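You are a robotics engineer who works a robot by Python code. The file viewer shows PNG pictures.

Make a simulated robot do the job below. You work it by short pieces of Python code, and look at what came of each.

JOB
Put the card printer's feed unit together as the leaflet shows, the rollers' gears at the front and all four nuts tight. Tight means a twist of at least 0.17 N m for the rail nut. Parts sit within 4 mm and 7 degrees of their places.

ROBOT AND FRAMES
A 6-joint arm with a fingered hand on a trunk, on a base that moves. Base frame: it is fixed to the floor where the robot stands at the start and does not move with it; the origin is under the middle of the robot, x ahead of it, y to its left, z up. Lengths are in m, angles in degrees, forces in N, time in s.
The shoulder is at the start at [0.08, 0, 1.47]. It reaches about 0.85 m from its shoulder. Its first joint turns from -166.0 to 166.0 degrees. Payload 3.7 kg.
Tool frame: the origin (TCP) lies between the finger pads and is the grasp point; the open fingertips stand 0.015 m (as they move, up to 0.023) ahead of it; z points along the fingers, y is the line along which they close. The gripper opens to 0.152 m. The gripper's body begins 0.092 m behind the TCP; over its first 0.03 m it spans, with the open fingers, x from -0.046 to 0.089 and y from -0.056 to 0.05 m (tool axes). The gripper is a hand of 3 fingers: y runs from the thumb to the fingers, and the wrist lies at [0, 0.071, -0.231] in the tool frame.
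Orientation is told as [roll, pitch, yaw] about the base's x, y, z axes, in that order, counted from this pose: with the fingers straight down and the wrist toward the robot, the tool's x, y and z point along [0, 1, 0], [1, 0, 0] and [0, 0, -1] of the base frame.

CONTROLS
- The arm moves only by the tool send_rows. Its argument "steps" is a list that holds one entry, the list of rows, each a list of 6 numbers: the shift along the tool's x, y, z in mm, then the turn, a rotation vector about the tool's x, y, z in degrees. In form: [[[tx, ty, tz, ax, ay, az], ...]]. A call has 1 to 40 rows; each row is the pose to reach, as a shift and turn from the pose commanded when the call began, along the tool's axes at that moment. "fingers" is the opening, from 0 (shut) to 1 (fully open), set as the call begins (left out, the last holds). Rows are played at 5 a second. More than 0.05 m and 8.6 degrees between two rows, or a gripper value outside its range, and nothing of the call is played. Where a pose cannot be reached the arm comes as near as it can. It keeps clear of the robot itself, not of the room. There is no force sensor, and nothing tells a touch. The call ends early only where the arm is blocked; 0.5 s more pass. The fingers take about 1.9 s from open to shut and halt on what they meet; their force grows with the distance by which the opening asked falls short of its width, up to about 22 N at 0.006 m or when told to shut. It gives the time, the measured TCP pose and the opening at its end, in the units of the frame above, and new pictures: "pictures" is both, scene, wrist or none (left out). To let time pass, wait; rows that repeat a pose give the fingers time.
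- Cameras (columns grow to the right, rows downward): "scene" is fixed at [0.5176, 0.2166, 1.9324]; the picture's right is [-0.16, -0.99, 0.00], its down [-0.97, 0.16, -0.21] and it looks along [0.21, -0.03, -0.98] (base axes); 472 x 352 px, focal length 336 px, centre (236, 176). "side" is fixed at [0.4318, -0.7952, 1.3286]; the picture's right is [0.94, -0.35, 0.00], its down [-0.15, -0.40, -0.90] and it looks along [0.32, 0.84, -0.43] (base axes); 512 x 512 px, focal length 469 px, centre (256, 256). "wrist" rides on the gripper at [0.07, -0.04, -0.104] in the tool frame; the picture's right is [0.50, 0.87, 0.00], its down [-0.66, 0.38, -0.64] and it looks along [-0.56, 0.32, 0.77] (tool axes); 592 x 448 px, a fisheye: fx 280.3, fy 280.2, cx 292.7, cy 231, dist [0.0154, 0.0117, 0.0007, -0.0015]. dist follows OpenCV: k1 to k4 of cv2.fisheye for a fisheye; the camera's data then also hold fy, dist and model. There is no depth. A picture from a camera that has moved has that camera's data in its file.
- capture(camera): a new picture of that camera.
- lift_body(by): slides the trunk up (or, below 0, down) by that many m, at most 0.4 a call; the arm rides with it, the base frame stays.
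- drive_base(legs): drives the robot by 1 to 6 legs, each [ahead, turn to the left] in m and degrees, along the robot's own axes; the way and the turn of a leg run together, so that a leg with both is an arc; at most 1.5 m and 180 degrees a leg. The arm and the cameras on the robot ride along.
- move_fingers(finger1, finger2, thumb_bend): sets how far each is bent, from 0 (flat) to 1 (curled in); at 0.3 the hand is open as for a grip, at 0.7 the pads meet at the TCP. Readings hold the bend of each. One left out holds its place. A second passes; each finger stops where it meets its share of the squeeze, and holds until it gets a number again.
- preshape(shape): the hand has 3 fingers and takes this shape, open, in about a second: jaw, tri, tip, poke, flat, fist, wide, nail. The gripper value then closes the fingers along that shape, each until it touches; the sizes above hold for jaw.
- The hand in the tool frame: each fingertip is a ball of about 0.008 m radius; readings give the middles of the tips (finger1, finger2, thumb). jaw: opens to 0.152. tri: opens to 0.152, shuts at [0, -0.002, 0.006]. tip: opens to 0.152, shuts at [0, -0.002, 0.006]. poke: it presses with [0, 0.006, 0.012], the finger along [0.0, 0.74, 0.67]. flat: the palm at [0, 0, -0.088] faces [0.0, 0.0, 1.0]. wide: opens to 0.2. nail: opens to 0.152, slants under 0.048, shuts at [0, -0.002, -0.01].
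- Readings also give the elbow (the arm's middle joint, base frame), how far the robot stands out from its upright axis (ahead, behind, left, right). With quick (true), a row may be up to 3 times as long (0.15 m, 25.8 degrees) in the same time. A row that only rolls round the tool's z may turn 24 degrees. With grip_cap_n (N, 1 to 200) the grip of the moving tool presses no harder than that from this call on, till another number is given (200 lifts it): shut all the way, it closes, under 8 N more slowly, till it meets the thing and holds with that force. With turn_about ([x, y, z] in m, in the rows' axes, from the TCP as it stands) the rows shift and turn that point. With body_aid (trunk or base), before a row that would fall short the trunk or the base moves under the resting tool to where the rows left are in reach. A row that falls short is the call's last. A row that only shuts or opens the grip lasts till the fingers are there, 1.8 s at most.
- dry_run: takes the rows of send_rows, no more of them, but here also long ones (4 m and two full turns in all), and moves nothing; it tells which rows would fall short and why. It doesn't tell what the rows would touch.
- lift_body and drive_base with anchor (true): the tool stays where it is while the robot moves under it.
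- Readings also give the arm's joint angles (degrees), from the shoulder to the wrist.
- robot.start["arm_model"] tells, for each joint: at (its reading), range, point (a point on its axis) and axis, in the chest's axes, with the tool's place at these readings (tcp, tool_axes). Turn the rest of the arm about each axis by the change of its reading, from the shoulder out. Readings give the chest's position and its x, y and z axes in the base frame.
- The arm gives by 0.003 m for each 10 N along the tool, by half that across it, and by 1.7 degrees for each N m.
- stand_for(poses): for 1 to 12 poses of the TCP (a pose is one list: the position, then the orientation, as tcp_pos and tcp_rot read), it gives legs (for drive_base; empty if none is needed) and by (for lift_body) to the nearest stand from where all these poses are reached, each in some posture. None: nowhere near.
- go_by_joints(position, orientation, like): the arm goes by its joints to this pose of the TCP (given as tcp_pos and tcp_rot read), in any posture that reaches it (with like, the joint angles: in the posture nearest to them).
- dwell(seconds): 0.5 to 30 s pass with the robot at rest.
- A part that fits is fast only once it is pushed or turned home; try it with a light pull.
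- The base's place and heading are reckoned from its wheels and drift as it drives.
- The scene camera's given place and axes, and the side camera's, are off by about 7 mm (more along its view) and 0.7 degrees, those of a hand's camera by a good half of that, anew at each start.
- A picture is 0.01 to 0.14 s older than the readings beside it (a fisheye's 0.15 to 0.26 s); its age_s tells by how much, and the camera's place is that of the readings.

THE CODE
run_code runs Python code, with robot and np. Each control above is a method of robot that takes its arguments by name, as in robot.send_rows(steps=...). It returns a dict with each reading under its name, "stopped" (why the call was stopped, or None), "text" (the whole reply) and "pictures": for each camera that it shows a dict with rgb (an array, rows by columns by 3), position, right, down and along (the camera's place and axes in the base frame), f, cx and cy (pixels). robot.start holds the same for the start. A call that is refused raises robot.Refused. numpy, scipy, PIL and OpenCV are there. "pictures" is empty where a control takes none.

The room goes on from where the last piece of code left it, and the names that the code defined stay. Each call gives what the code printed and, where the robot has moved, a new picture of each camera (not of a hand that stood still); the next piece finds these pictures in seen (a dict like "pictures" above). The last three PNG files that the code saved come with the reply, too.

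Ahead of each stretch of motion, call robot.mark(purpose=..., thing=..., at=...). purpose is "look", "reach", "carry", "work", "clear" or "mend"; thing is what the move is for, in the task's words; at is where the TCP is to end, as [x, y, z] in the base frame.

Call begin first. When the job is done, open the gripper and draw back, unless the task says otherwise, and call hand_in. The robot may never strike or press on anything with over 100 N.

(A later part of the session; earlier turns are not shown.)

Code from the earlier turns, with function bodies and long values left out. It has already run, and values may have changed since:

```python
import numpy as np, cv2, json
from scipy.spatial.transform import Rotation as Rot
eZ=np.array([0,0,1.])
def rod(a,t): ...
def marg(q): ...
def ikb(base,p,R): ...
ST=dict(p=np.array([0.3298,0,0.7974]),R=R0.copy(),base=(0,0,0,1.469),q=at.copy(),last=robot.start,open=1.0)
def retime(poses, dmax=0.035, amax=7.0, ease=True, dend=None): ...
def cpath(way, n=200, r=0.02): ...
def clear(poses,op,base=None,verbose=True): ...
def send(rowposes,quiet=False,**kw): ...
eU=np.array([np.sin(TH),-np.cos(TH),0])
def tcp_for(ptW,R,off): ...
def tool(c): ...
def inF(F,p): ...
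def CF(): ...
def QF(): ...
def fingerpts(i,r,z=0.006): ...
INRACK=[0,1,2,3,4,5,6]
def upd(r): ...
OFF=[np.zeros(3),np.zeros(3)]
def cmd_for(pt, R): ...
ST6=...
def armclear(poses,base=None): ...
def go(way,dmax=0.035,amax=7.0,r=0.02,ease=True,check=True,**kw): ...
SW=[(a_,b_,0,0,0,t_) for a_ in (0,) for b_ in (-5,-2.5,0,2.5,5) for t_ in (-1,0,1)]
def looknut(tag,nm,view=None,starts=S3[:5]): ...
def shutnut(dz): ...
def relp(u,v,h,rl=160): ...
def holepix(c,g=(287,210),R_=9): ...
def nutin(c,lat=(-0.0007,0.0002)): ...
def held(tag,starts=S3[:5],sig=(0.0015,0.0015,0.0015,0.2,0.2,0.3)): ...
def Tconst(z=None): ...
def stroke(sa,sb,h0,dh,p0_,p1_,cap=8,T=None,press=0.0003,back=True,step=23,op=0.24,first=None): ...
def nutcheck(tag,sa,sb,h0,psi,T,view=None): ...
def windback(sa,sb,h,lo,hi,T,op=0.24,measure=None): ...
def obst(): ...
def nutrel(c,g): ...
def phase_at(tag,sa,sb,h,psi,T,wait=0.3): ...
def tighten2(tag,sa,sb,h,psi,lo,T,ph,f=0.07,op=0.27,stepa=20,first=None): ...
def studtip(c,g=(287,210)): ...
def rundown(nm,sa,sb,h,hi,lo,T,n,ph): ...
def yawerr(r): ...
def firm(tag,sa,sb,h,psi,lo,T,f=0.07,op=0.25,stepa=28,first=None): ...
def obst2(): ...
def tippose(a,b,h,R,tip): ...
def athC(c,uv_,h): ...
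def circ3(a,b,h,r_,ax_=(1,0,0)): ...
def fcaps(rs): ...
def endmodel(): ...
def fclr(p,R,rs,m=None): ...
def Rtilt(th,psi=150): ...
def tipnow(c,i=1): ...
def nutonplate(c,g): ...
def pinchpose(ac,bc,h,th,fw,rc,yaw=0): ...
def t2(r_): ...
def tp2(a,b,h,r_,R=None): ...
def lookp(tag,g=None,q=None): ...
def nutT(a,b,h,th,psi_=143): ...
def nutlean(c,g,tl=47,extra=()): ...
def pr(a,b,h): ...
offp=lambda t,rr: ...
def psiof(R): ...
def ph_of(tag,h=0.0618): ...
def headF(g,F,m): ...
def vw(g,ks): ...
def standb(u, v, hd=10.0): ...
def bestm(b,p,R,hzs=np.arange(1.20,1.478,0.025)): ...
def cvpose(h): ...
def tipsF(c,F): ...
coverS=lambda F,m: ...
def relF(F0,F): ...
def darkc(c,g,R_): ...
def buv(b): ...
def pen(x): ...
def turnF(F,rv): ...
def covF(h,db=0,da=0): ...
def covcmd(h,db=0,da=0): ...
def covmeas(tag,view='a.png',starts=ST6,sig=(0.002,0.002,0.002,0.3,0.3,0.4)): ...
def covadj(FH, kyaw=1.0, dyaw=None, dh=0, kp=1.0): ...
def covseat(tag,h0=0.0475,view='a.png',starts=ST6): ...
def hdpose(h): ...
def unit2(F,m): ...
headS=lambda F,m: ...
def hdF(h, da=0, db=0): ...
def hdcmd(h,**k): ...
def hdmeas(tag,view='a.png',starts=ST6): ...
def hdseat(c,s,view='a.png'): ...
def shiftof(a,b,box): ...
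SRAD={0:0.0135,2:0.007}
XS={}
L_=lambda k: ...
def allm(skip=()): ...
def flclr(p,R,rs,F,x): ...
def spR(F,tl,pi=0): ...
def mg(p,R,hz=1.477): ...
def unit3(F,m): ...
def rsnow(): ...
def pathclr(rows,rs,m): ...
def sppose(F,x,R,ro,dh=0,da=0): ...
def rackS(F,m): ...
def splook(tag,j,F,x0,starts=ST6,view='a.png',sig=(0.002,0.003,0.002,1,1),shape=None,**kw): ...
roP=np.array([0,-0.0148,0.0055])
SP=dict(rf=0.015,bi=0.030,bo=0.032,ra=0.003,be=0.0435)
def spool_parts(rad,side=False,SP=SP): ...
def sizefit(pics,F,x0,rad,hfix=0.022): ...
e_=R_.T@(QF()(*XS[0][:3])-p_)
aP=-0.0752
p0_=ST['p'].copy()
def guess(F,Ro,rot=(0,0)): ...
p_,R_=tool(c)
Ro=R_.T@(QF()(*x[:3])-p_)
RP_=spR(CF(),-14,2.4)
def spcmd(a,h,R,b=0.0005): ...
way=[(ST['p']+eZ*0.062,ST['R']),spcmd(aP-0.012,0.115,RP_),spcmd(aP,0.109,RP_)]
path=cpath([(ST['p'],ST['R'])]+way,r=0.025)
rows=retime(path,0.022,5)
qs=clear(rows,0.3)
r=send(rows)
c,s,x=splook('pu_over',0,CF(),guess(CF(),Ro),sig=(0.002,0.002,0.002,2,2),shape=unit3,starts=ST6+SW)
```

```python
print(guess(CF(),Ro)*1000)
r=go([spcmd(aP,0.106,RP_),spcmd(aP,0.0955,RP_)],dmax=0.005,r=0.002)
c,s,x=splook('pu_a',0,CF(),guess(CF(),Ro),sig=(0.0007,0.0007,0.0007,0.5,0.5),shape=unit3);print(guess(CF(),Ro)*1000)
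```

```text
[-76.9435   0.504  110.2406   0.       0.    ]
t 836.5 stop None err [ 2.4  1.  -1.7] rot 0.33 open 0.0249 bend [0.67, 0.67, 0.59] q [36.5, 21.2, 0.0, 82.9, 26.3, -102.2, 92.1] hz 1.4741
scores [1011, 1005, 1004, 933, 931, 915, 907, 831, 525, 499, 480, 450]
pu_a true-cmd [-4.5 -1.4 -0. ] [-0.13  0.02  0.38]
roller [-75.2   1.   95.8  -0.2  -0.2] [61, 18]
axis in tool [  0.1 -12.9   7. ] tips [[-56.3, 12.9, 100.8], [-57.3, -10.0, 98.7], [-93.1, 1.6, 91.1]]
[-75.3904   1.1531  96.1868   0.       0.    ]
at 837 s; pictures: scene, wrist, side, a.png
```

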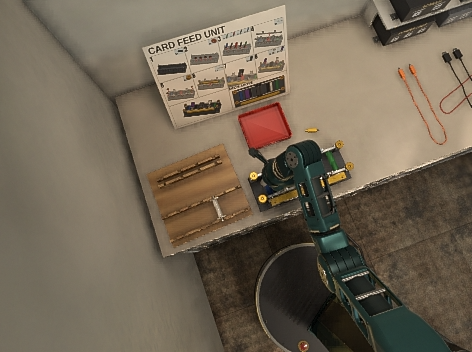

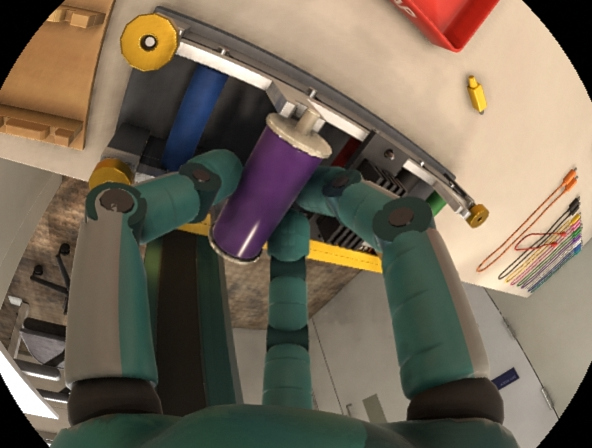

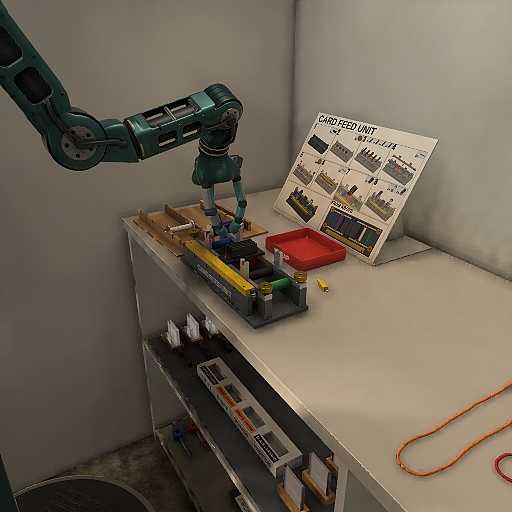

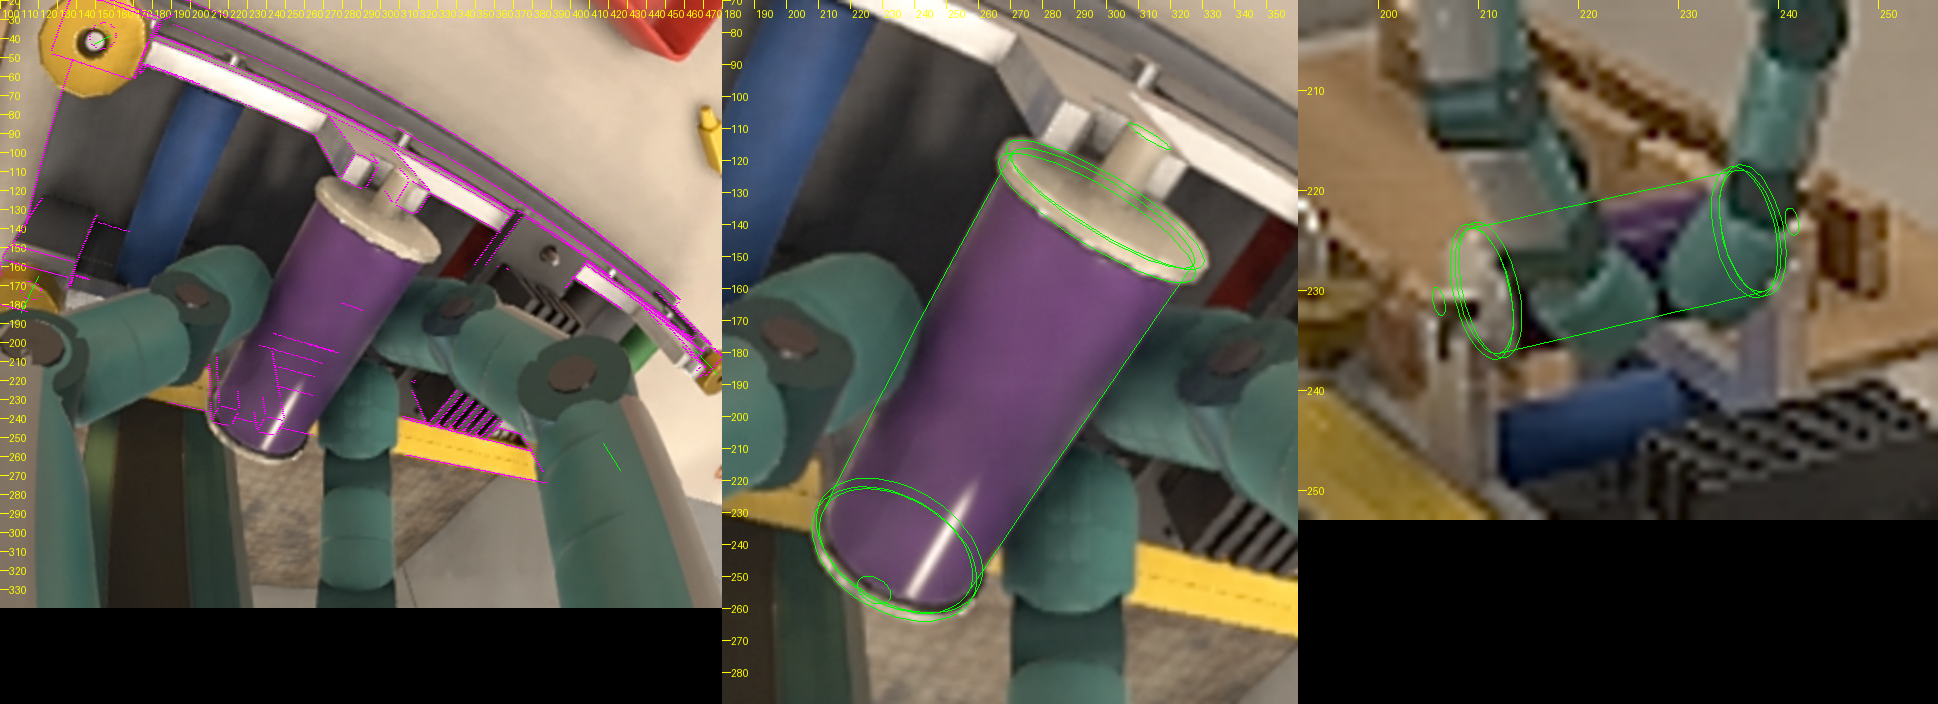

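```python
r=go([spcmd(aP,0.0838,RP_)],dmax=0.0035)
c,s,x=splook('pu_b',0,CF(),guess(CF(),Ro),sig=(0.001,0.001,0.001,1,1),shape=unit3,starts=ST6+[(0,0,3,0,0,0),(0,0,-3,0,0,0)]);print(guess(CF(),Ro)*1000)
```

```text
t 837.9 stop None err [ 0.4  0.7 -1. ] rot 0.39 open 0.0248 bend [0.67, 0.67, 0.59] q [36.9, 20.8, 0.0, 81.2, 26.7, -100.1, 90.8] hz 1.4742
scores [1091, 1086, 1074, 1069, 1027, 981, 967, 960, 959, 947, 672, 544, 514, 455]
pu_b true-cmd [-4.3 -1.7 -0.2] [0.18 0.39 0.58]
roller [-74.8   0.   83.5  -0.2  -0. ] [61, 15]
axis in tool [  0.1 -12.8   6.8] tips [[-55.9, 11.9, 88.1], [-56.9, -10.9, 86.0], [-92.8, 0.7, 78.8]]
[-75.0385   0.2119  83.6876   0.       0.    ]
at 838 s; pictures: scene, wrist, side, a.png
```

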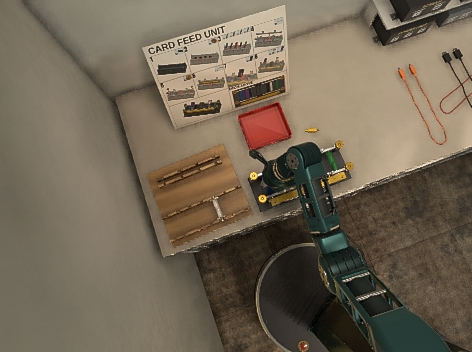

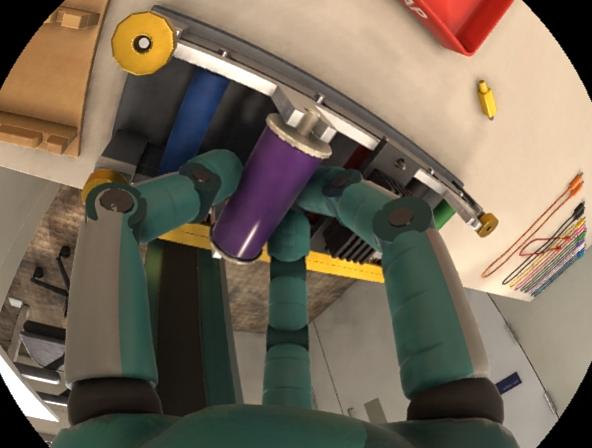

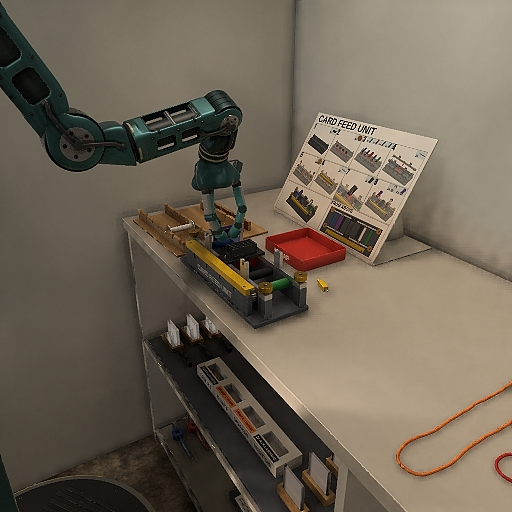

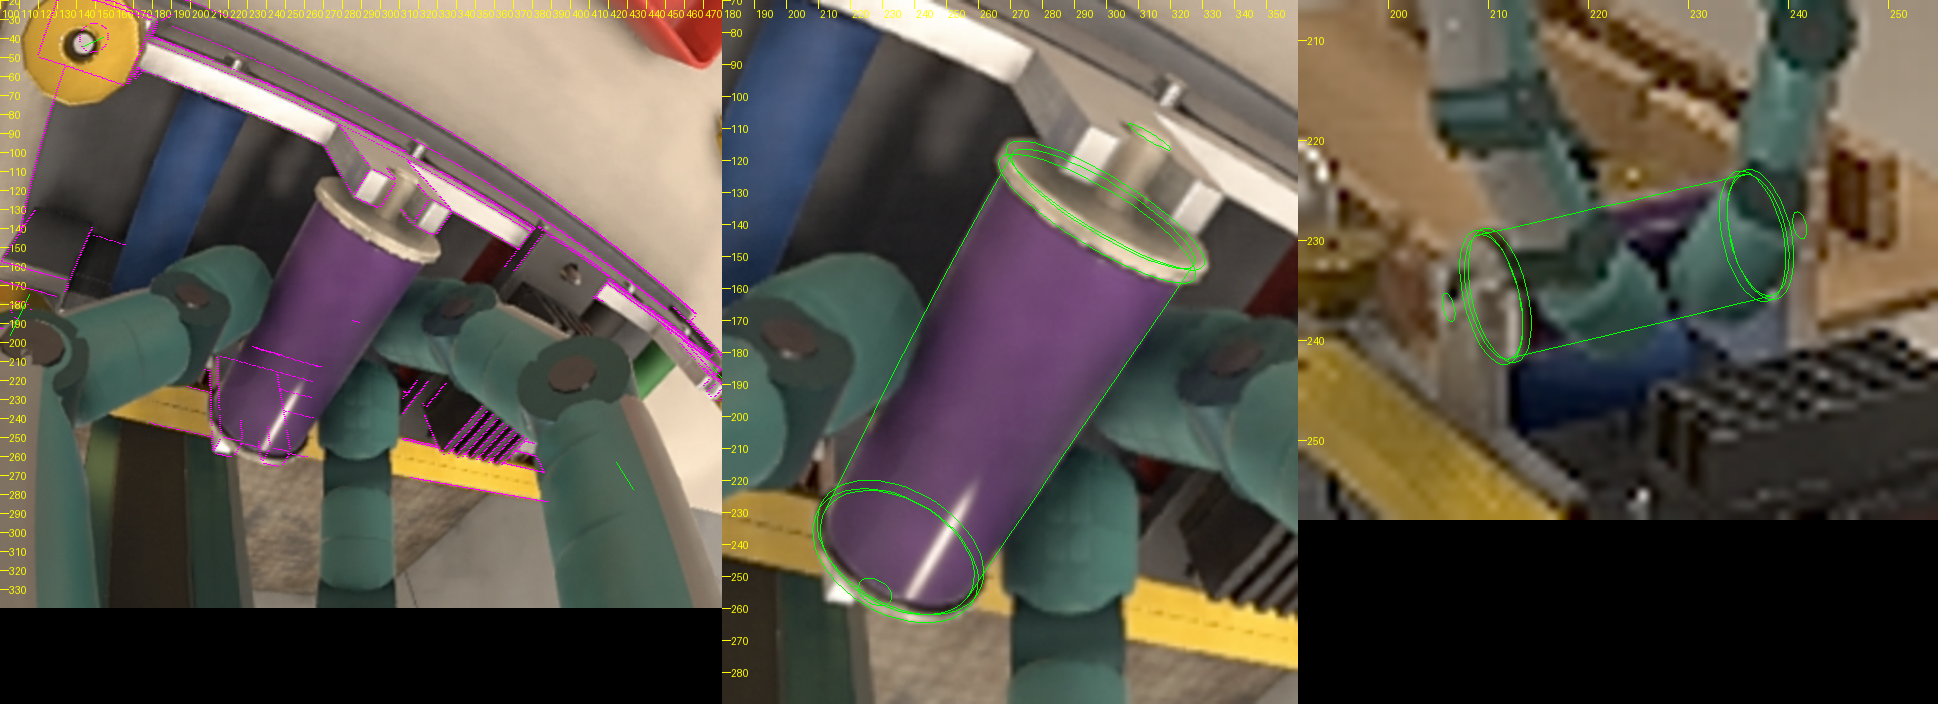

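```python
print(ST['last']['fingertips'],ST['last']['bend'],ST['q'])
c,s,x=splook('pp9',0,CF(),guess(CF(),Ro),sig=(0.0007,)*3+(0.5,0.5),shape=unit3)
print(x)
```

```text
[[0.0119, 0.0067, 0.0073], [-0.011, 0.0052, 0.008], [0.0007, -0.0314, 0.0071]] [0.67, 0.67, 0.59] [  36.9   20.8    0.    81.2   26.7 -100.1   90.8]
scores [1083, 1082, 1014, 1005, 959, 959, 957, 956, 693, 552, 512, 455]
pp9 true-cmd [-4.3 -1.8 -0.3] [0.27 0.24 0.55]
roller [-74.9   0.1  83.5  -0.1   0. ] [61, 15]
axis in tool [  0.1 -12.8   6.7] tips [[-55.9, 11.9, 88.1], [-56.9, -10.9, 85.9], [-92.9, 0.7, 78.7]]
[-0.0749  0.0001  0.0835 -0.1157  0.0198]
at 838 s; pictures: a.png
```

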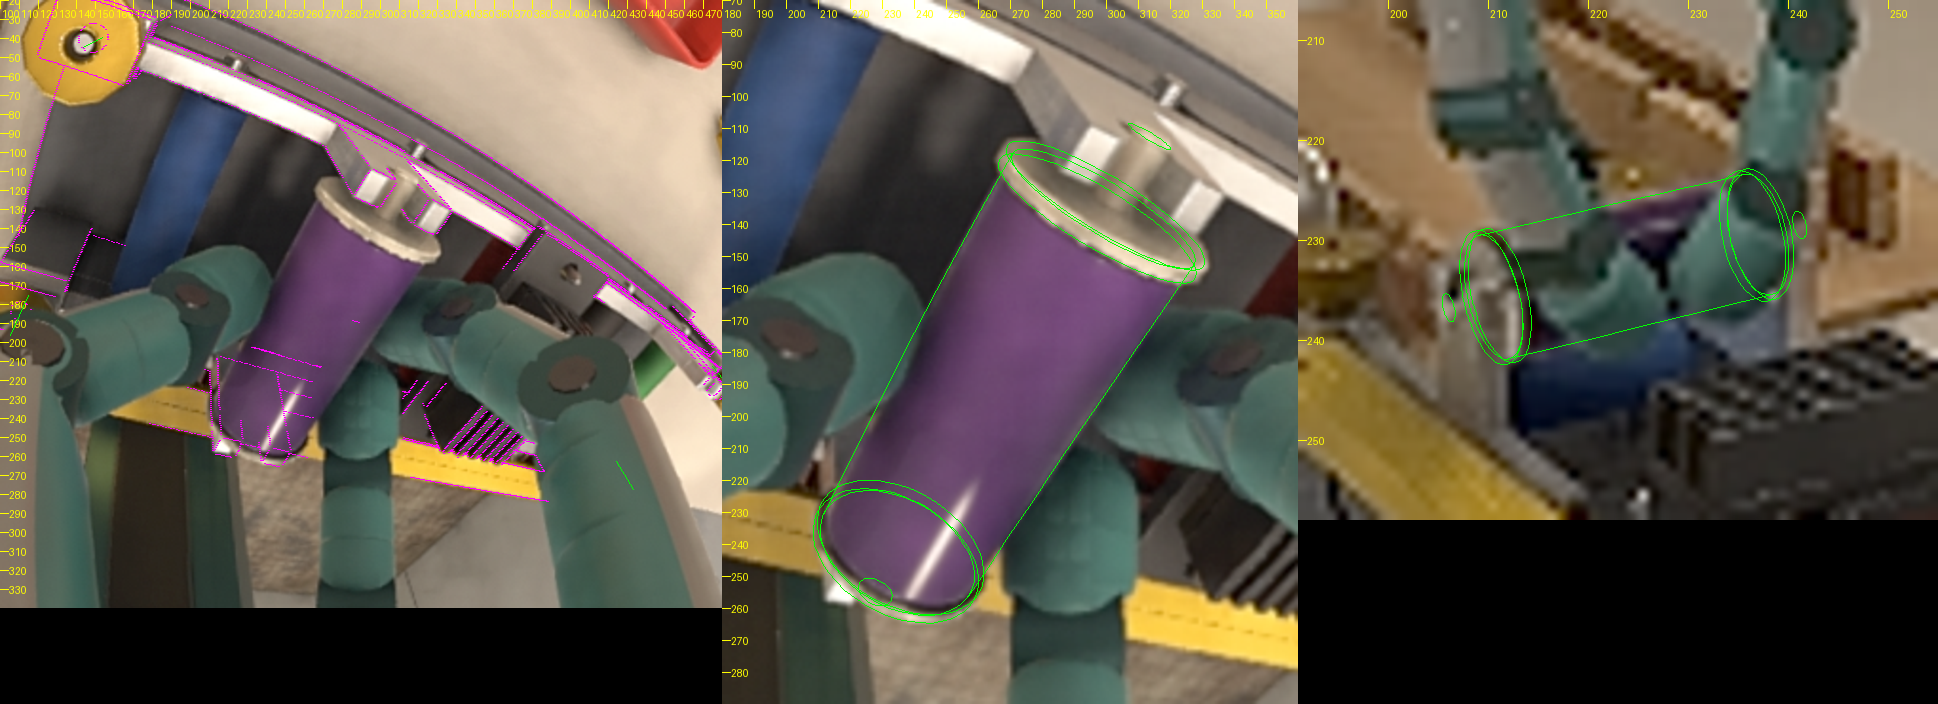

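```python
print(fclr(ST['p']+OFF[0],ST['R'],[0.0175,0.0175,0.039],allm()))
robot.mark(purpose='clear',thing='purple spool',at=(ST['p']+[0,0,0.035]).tolist())
r=robot.move_fingers(finger1=0.65,finger2=0.65,thumb_bend=0.545);upd(r);print(r['bend'],r['fingertips'])
c,s,x=splook('pp10',0,CF(),np.array([-0.075,0,0.083,0,0]),sig=(0.001,)*3+(0.5,0.5),shape=unit3)
print(x)
```

```text
[10.5, 8.1, 20.2]
[0.65, 0.65, 0.54] [[0.0155, 0.0097, 0.0072], [-0.0148, 0.0088, 0.0068], [-0.0001, -0.0389, 0.0059]]
scores [1063, 1059, 968, 967, 967, 958, 958, 817, 734, 495, 477, 421]
pp10 true-cmd [-3.8 -2.  -2.1] [0.25 0.14 0.59]
roller [-75.   -0.   83.4  -0.1   0.1] [74, 18]
axis in tool [  0.3 -12.9   4.9] tips [[-52.6, 15.3, 87.2], [-53.2, -15.0, 86.0], [-99.9, -0.5, 76.1]]
[-0.075  -0.      0.0834 -0.0639  0.094 ]
at 839 s; pictures: scene, wrist, side, a.png
```

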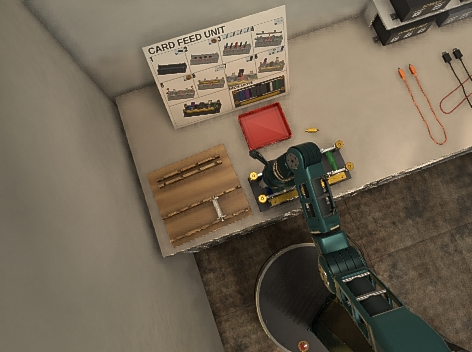

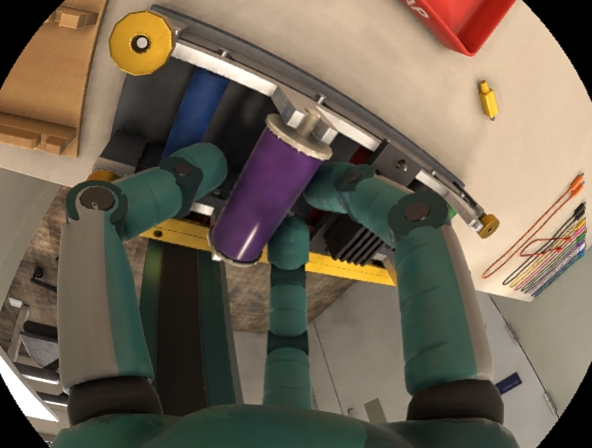

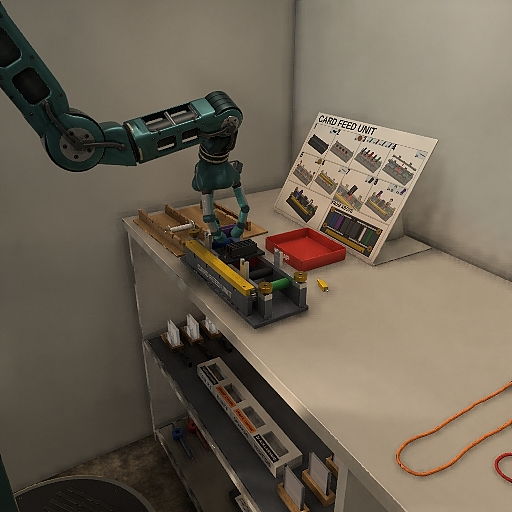

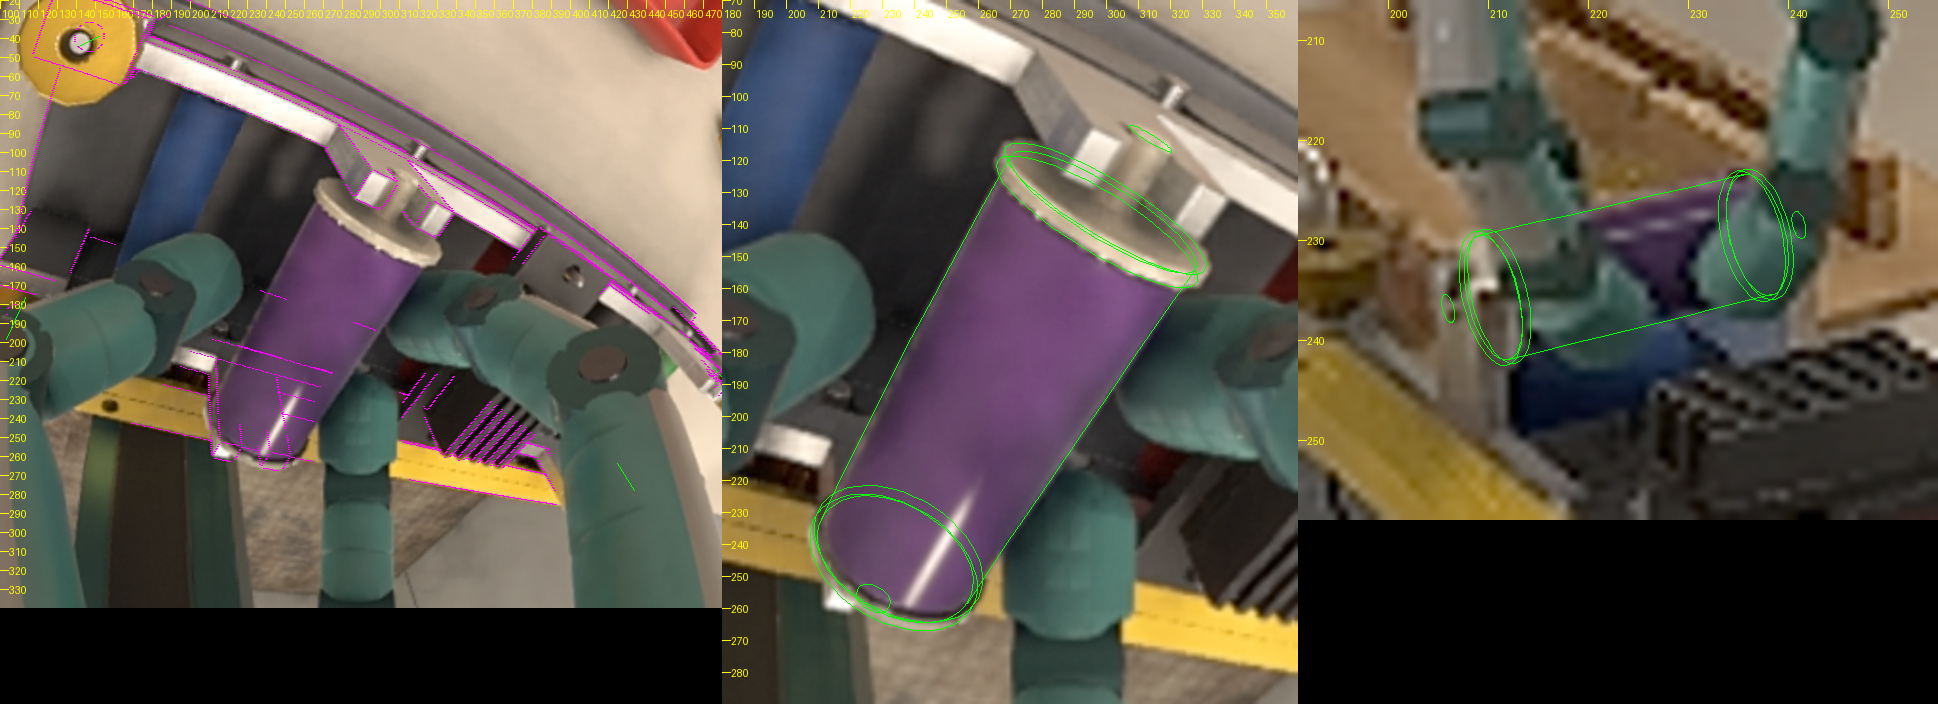

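```python
print(SRAD,XS,INRACK)
_allm0=allm
def allm2(skip=()):
    m=_allm0(skip)
    m.box(CF(),-0.075-0.0125,-0.075+0.0125,-0.030,0.030,0.07,0.0835+0.0125)
    for sb in (-1,1): m.box(CF(),-0.075-0.0144,-0.075+0.0144,sb*0.030,sb*0.033,0.07,0.098)
    return m
roW=np.array([0,-0.0105,0.006])
RW_=spR(QF(),-18,2)
xw=np.array(XS[2])
print('QF origin in CF',inF(CF(),QF()(*xw[:3]))*1000)
Ro=np.array([0.0003,-0.0129,0.005])
w1=(ST['p']-0.028*ST['R'][:,2]+np.array([0,0,0.0]),ST['R'])
print('w1',inF(CF(),w1[0]+OFF[0]),'now',inF(CF(),ST['p']+OFF[0]))
OFFs=[o.copy() for o in OFF]
OFF[0],OFF[1]=offp((-3.5,-2,-2),(-0.3,0.3,0.4))
w3=sppose(QF(),xw,RW_,roW,0.085,0.02);w4=sppose(QF(),xw,RW_,roW,0.036)
OFF[0],OFF[1]=OFFs
w2=(w1[0]+[0,0,0.012]-0.03*CF().M[0],ST['R'])
way=[w1,w2,w3,w4]
path=cpath([(ST['p'],ST['R'])]+way,r=0.015)
for p,R in path[::8]:
    print((inF(CF(),p+OFF[0])*1000).round(0),fclr(p+OFF[0],R,rsnow(),allm2()),round(marg(ikb(ST['base'],p,R)),1))
rows=retime(path,0.03,7);qs=clear(rows,0.3);print(len(rows),armclear(rows))
```

```text
{0: 0.01335, 2: 0.007} {0: array([0.0295, 0.001 , 0.022 , 0.    , 0.07  ]), 2: array([-0.0502,  0.0003,  0.022 ,  0.    , -0.1   ])} [2]
QF origin in CF [-283.982   -11.1174   22.    ]
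w1 [-0.0703 -0.0018  0.1183] now [-0.0636 -0.0006  0.0912]
[-64.  -1.  91.] [-0.1, -0.5, 4.0] 14.9
[-66.  -1. 102.] [-1.6, -2.7, 6.6] 13.0
[-70.  -1. 112.] [4.8, 3.2, 10.0] 11.3
[-76.  -2. 119.] [11.8, 10.2, 17.7] 10.3
[-85.  -2. 124.] [16.8, 15.2, 27.9] 9.9
[-95.  -2. 127.] [20.2, 18.6, 38.6] 9.9
[-105.   -2.  129.] [22.6, 21.1, 40.2] 10.2
[-116.   -3.  129.] [26.3, 24.3, 39.6] 10.8
[-127.   -3.  128.] [32.0, 29.7, 38.8] 11.6
[-138.   -4.  127.] [39.5, 37.0, 40.2] 12.4
[-148.   -4.  126.] [44.9, 42.1, 43.8] 13.2
[-159.   -5.  125.] [44.2, 41.1, 49.2] 14.0
[-170.   -6.  124.] [43.4, 40.2, 55.9] 14.8
[-181.   -6.  123.] [44.3, 40.8, 63.6] 15.6
[-191.   -7.  122.] [47.2, 43.7, 72.1] 16.5
[-202.   -7.  121.] [51.9, 48.4, 68.9] 17.4
[-213.   -8.  120.] [58.1, 54.7, 64.5] 18.3
[-224.   -8.  119.] [65.4, 62.0, 61.6] 19.2
[-235.   -9.  118.] [73.4, 70.1, 60.1] 20.1
[-245.  -10.  117.] [76.6, 75.3, 58.9] 21.1
[-254.  -10.  113.] [69.9, 68.7, 55.3] 22.5
[-260.  -10.  106.] [61.3, 60.0, 48.9] 24.4
[-264.  -11.   96.] [50.9, 49.7, 40.6] 26.8
[-269.  -11.   86.] [40.3, 39.2, 32.2] 29.2
[-273.  -11.   76.] [30.0, 29.0, 24.9] 31.7
clear {'bench': 0.044, 'chassis': 0.015, 'rack': 0.002, 'railB': 0.006, 'railF': 0.005}
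qmin [   7.   21.    0.   64.   19. -105.   93.] qmax [ 37.  28.   0.  89.  27. -81. 114.] nan 0 maxstep 6.3
11 0.20057242407800868
at 839 s; pictures: none, as the robot has not moved
```

```python
w1=(ST['p']-0.030*ST['R'][:,2]+0.003*ST['R'][:,1],ST['R'])
w2=(w1[0]+[0,0,0.012]-0.03*CF().M[0],ST['R'])
path=cpath([(ST['p'],ST['R']),w1,w2,w3,w4],r=0.015)
p0_=ST['p'].copy()
dm=np.array([0.009 if np.linalg.norm(p-p0_)<0.028 else (0.018 if np.linalg.norm(p-w4[0])<0.03 else 0.032) for p,R in path[1:]])
rows=retime(path,dm,7);print(len(rows))
robot.mark(purpose='reach',thing='white spool',at=w4[0].tolist())
r=send(rows)
OFF[0],OFF[1]=offp((-3.5,-2,-2),(-0.3,0.3,0.4))
c,s,x=splook('ws1',2,QF(),XS[2],starts=ST6+SW);print(x)
```

```text
13
t 842.0 stop None err [-1.2 -0.5 -1.4] rot 0.22 open 0.0351 bend [0.65, 0.65, 0.54] q [6.7, 28.5, 0.0, 63.0, 19.1, -80.8, 112.8] hz 1.4741
scores [970, 969, 969, 963, 948, 920, 919, 913, 845, 827, 787, 736, 734, 693, 692, 668, 643, 637, 617, 607, 586, 576, 574, 544, 508, 463, 426]
ws1 true-cmd [-3.8 -3.4 -1.3] [-0.57 -0.03  0.32]
roller [-50.6  -0.1  21.7  -0.9  -0.1] [76, 38]
axis in tool [ -0.  -22.2  41.1] tips [[-32.5, 13.8, 65.1], [-32.0, -15.8, 64.9], [-77.5, -1.3, 49.9]]
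[-0.0506 -0.0001  0.0217 -0.8667 -0.1241]
at 842 s; pictures: scene, wrist, side, a.png
```

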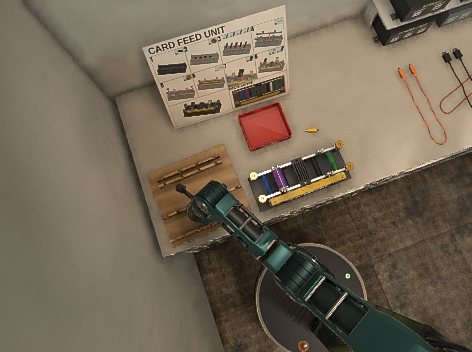

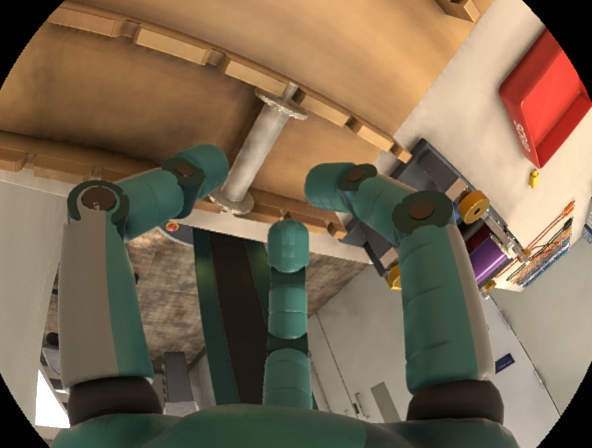

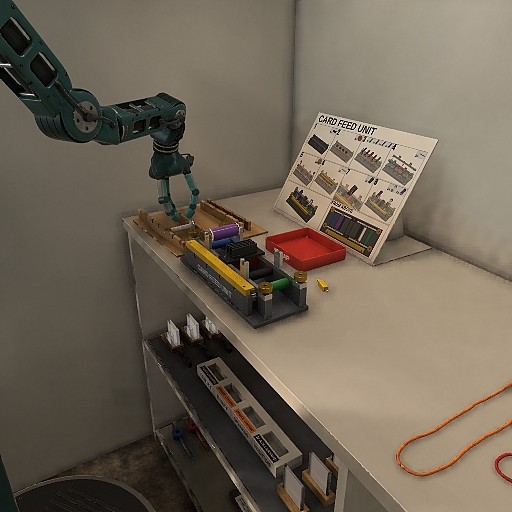

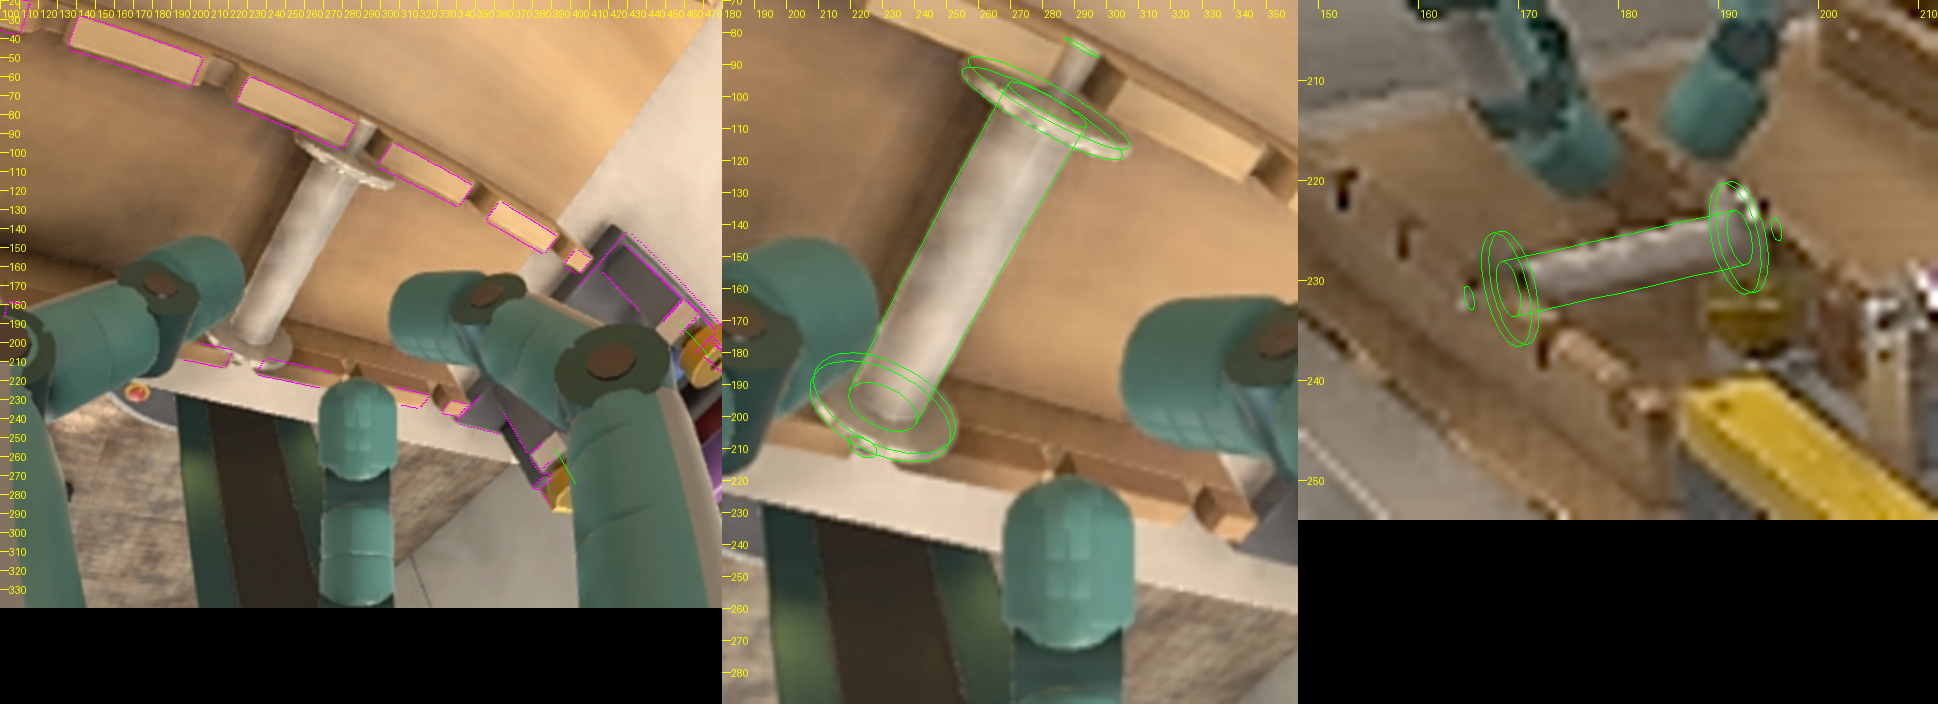

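```python
xw=x.copy();XS[2]=xw
RW_=spR(QF(),-16,2)
RW_=rod(np.array([0,0,1.]),np.radians(-0.6))@RW_
d1=sppose(QF(),xw,RW_,roW+[0,-0.002,0.016]);d2=sppose(QF(),xw,RW_,roW)
path=cpath([(ST['p'],ST['R']),d1,d2],r=0.008)
mm=_allm0()
for p,R in path[::20]+[path[-1]]:
    Rt=Rot.from_rotvec(OFF[1]).as_matrix()@R
    print((inF(QF(),p+OFF[0])*1000).round(0),fclr(p+OFF[0],Rt,rsnow(),mm),fclr(p+OFF[0],Rt,rsnow(),_allm0(skip=(2,))),round(marg(ikb(ST['base'],p,R)),1))
# carry check
Ro=np.array([0,-0.0095,0.006])
for tl in (-14,-18,-22,-26):
    R=spR(CF(),tl,2.4)
    print(tl,[(a,h,round(marg(ikb(ST['base'],*spcmd(a,h,R))),1)) for a,h in [(-0.15,0.125),(-0.075,0.125),(0,0.122),(0.04,0.118),(0.075,0.112),(0.075,0.0838),(0.075,0.125)]])
```

```text
[-42.  -1.  68.] [22.6, 20.8, 20.9] [33.3, 31.4, 30.5] 34.0
[-43.  -1.  64.] [19.1, 17.3, 19.0] [29.9, 28.0, 28.7] 34.9
[-43.  -1.  60.] [15.8, 13.9, 17.4] [26.5, 24.6, 27.1] 35.8
[-44.  -1.  56.] [12.6, 10.6, 16.1] [23.3, 21.3, 25.9] 36.7
[-44.  -1.  53.] [9.7, 7.6, 15.3] [20.2, 18.2, 24.9] 37.7
[-44.  -1.  49.] [7.1, 4.9, 14.7] [17.3, 15.3, 23.2] 38.6
[-44.  -1.  45.] [4.5, 2.3, 14.4] [14.6, 12.5, 19.6] 39.5
[-44.  -1.  41.] [2.1, -0.1, 14.1] [12.0, 9.8, 15.8] 40.4
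[-43.  -1.  38.] [-0.0, -2.1, 12.1] [9.3, 7.1, 12.1] 41.2
[-43.  -1.  34.] [-1.7, -3.3, 8.4] [6.7, 4.5, 8.4] 42.1
[-42.  -0.  30.] [-2.6, -3.5, 4.8] [4.1, 2.0, 4.8] 43.0
-14 [(-0.15, 0.125, np.float64(12.6)), (-0.075, 0.125, np.float64(8.0)), (0, 0.122, np.float64(5.1)), (0.04, 0.118, np.float64(4.7)), (0.075, 0.112, np.float64(5.2)), (0.075, 0.0838, np.float64(10.6)), (0.075, 0.125, np.float64(2.9))]
-18 [(-0.15, 0.125, np.float64(12.5)), (-0.075, 0.125, np.float64(8.3)), (0, 0.122, np.float64(5.7)), (0.04, 0.118, np.float64(5.5)), (0.075, 0.112, np.float64(6.1)), (0.075, 0.0838, np.float64(11.6)), (0.075, 0.125, np.float64(3.7))]
-22 [(-0.15, 0.125, np.float64(12.5)), (-0.075, 0.125, np.float64(8.6)), (0, 0.122, np.float64(6.5)), (0.04, 0.118, np.float64(6.4)), (0.075, 0.112, np.float64(7.2)), (0.075, 0.0838, np.float64(12.7)), (0.075, 0.125, np.float64(4.7))]
-26 [(-0.15, 0.125, np.float64(12.6)), (-0.075, 0.125, np.float64(9.1)), (0, 0.122, np.float64(7.3)), (0.04, 0.118, np.float64(7.4)), (0.075, 0.112, np.float64(8.3)), (0.075, 0.0838, np.float64(14.0)), (0.075, 0.125, np.float64(5.8))]
at 842 s; pictures: none, as the robot has not moved
```

```python
for ro_ in ([0,-0.0105,0.006],[0.0007,-0.0125,0.006],[0.001,-0.013,0.005]):
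    ro_=np.array(ro_)
    d1=sppose(QF(),xw,RW_,ro_+[0,-0.002,0.016]);d2=sppose(QF(),xw,RW_,ro_)
    path=cpath([(ST['p'],ST['R']),d1,d2],r=0.008)
    print(ro_,[flclr(p+OFF[0],Rot.from_rotvec(OFF[1]).as_matrix()@R,rsnow(),QF(),xw) for p,R in path[100::20]+[path[-1]]],fclr(d2[0]+OFF[0],RW_,rsnow(),_allm0(skip=(2,))))
print(rsnow(),ST['last']['fingertips']);print(fingerpts(0,0.018),fingerpts(1,0.018))
```

```text
[ 0.     -0.0105  0.006 ] [np.float64(9.9), np.float64(7.7), np.float64(5.8), np.float64(4.1), np.float64(2.6), np.float64(1.5)] [4.1, 2.0, 4.8]
[ 0.0007 -0.0125  0.006 ] [np.float64(10.4), np.float64(8.3), np.float64(6.5), np.float64(5.0), np.float64(3.7), np.float64(2.6)] [5.0, 1.9, 5.3]
[ 0.001 -0.013  0.005] [np.float64(10.3), np.float64(8.2), np.float64(6.4), np.float64(4.9), np.float64(3.7), np.float64(2.7)] [4.7, 1.1, 4.5]
[0.017203778654702576, 0.01723629890666787, 0.03890012853449201] [[0.0149, 0.0086, 0.006], [-0.0147, 0.009, 0.0055], [-0.0001, -0.0389, 0.0059]]
[[ 0.0364  0.021  -0.094 ]
 [ 0.0429  0.0248 -0.0394]
 [ 0.0292  0.0169 -0.0066]
 [ 0.0156  0.009   0.006 ]] [[-0.0364  0.021  -0.094 ]
 [-0.0429  0.0248 -0.0394]
 [-0.0292  0.0169 -0.0066]
 [-0.0156  0.009   0.006 ]]
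at 842 s; pictures: none, as the robot has not moved
```

```python
roW=np.array([0.0002,-0.0103,0.0062])
d1=sppose(QF(),xw,RW_,roW+[0,-0.0025,0.015]);d2=sppose(QF(),xw,RW_,roW)
robot.mark(purpose='reach',thing='white spool',at=d2[0].tolist())
r=go([d1,d2],dmax=0.009,r=0.008)
c,s,x=splook('ws2',2,QF(),xw,starts=ST6+SW,sig=(0.001,0.001,0.001,0.5,0.5));print(x)
```

```text
t 843.5 stop None err [ 2.3 -0.4 -1.3] rot 0.11 open 0.0351 bend [0.65, 0.65, 0.54] q [7.7, 29.2, 0.0, 53.3, 22.1, -71.4, 108.6] hz 1.4741
scores [975, 975, 971, 954, 947, 941, 901, 894, 827, 826, 826, 817, 813, 732, 721, 708, 705, 704, 663, 662, 660, 647, 636, 635, 608, 554, 507]
ws2 true-cmd [-3.5 -2.9 -0.5] [-0.4  -0.04  0.38]
roller [-50.8   0.   21.8  -0.9   0.2] [79, 23]
axis in tool [ -0.2 -11.    6.7] tips [[-32.2, 14.9, 28.4], [-31.9, -14.7, 27.9], [-77.8, 0.4, 14.9]]
[-0.0508  0.      0.0218 -0.8643  0.1612]
at 844 s; pictures: scene, wrist, side, a.png
```

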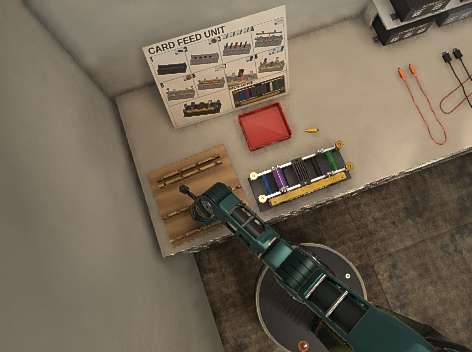

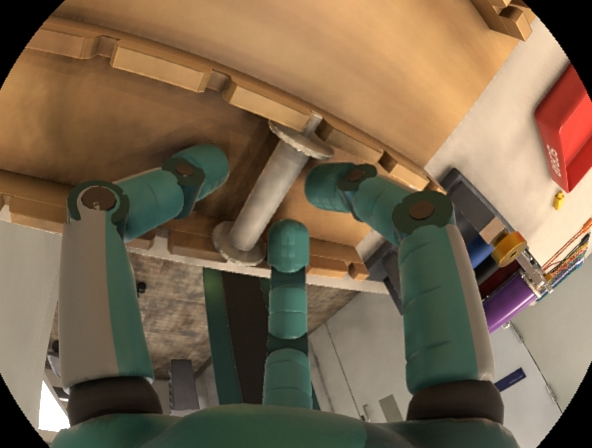

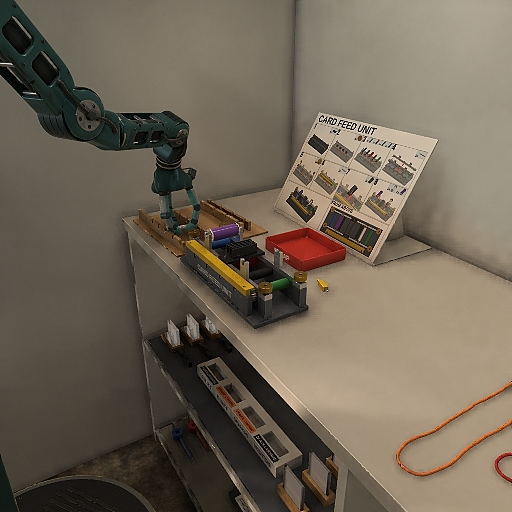

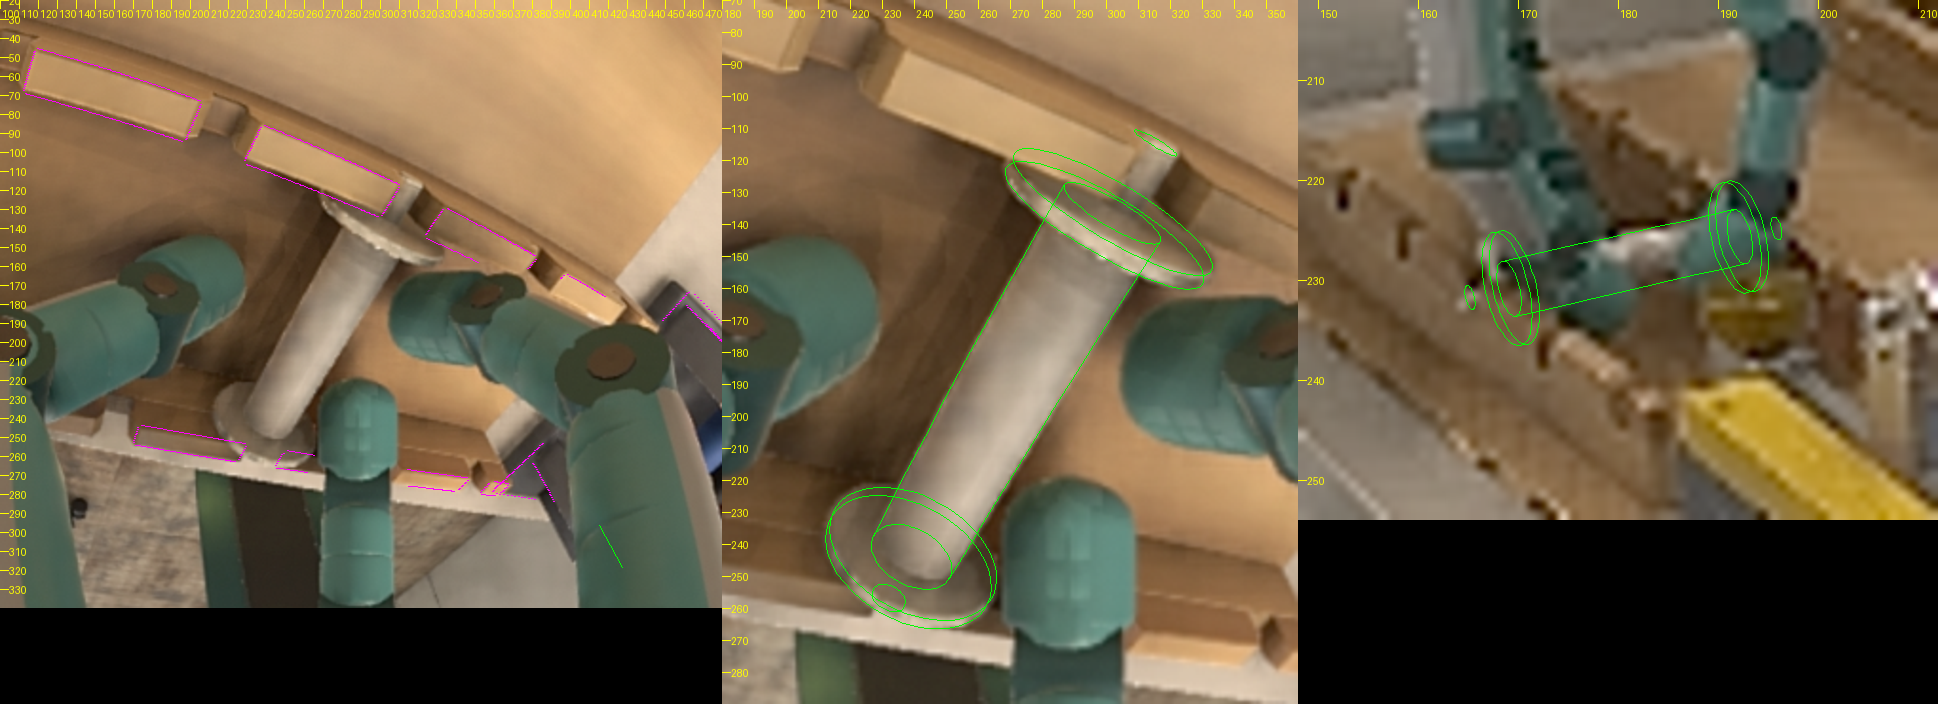

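```python
xw=x.copy()
tp=ST['p']-0.002*ST['R'][:,1]+0.0003*ST['R'][:,2]
robot.mark(purpose='reach',thing='white spool',at=tp.tolist())
r=send([(tp,ST['R'])])
r=robot.move_fingers(finger1=0.72,finger2=0.72,thumb_bend=0.66);upd(r);print(r['bend'],r['fingertips'])
c,s,x=splook('ws3',2,QF(),xw,starts=ST6+SW,sig=(0.001,0.001,0.001,0.7,0.7));print(x)
```

```text
t 844.0 stop None err [ 2.4 -0.8  0.4] rot 0.11 open 0.0351 bend [0.65, 0.65, 0.54] q [7.6, 29.4, 0.0, 52.9, 22.1, -71.2, 108.6] hz 1.4741
[0.71, 0.7, 0.63] [[0.0066, 0.0038, 0.0055], [-0.007, 0.0042, 0.0054], [-0.0001, -0.0243, 0.0095]]
scores [1015, 1015, 1013, 993, 977, 907, 906, 883, 869, 861, 856, 846, 841, 779, 751, 741, 740, 723, 686, 676, 644, 643, 639, 606, 600, 584, 502]
ws3 true-cmd [-2.5 -2.6 -1. ] [-0.36 -0.08  0.36]
roller [-51.    0.1  21.9  -0.6   0.2] [66, 17]
axis in tool [ -0.3 -10.    5.4] tips [[-37.7, 6.9, 25.9], [-37.4, -6.7, 25.6], [-63.6, 0.7, 14.1]]
[-0.051   0.0001  0.0219 -0.5985  0.2438]
at 845 s; pictures: scene, wrist, side, a.png
```

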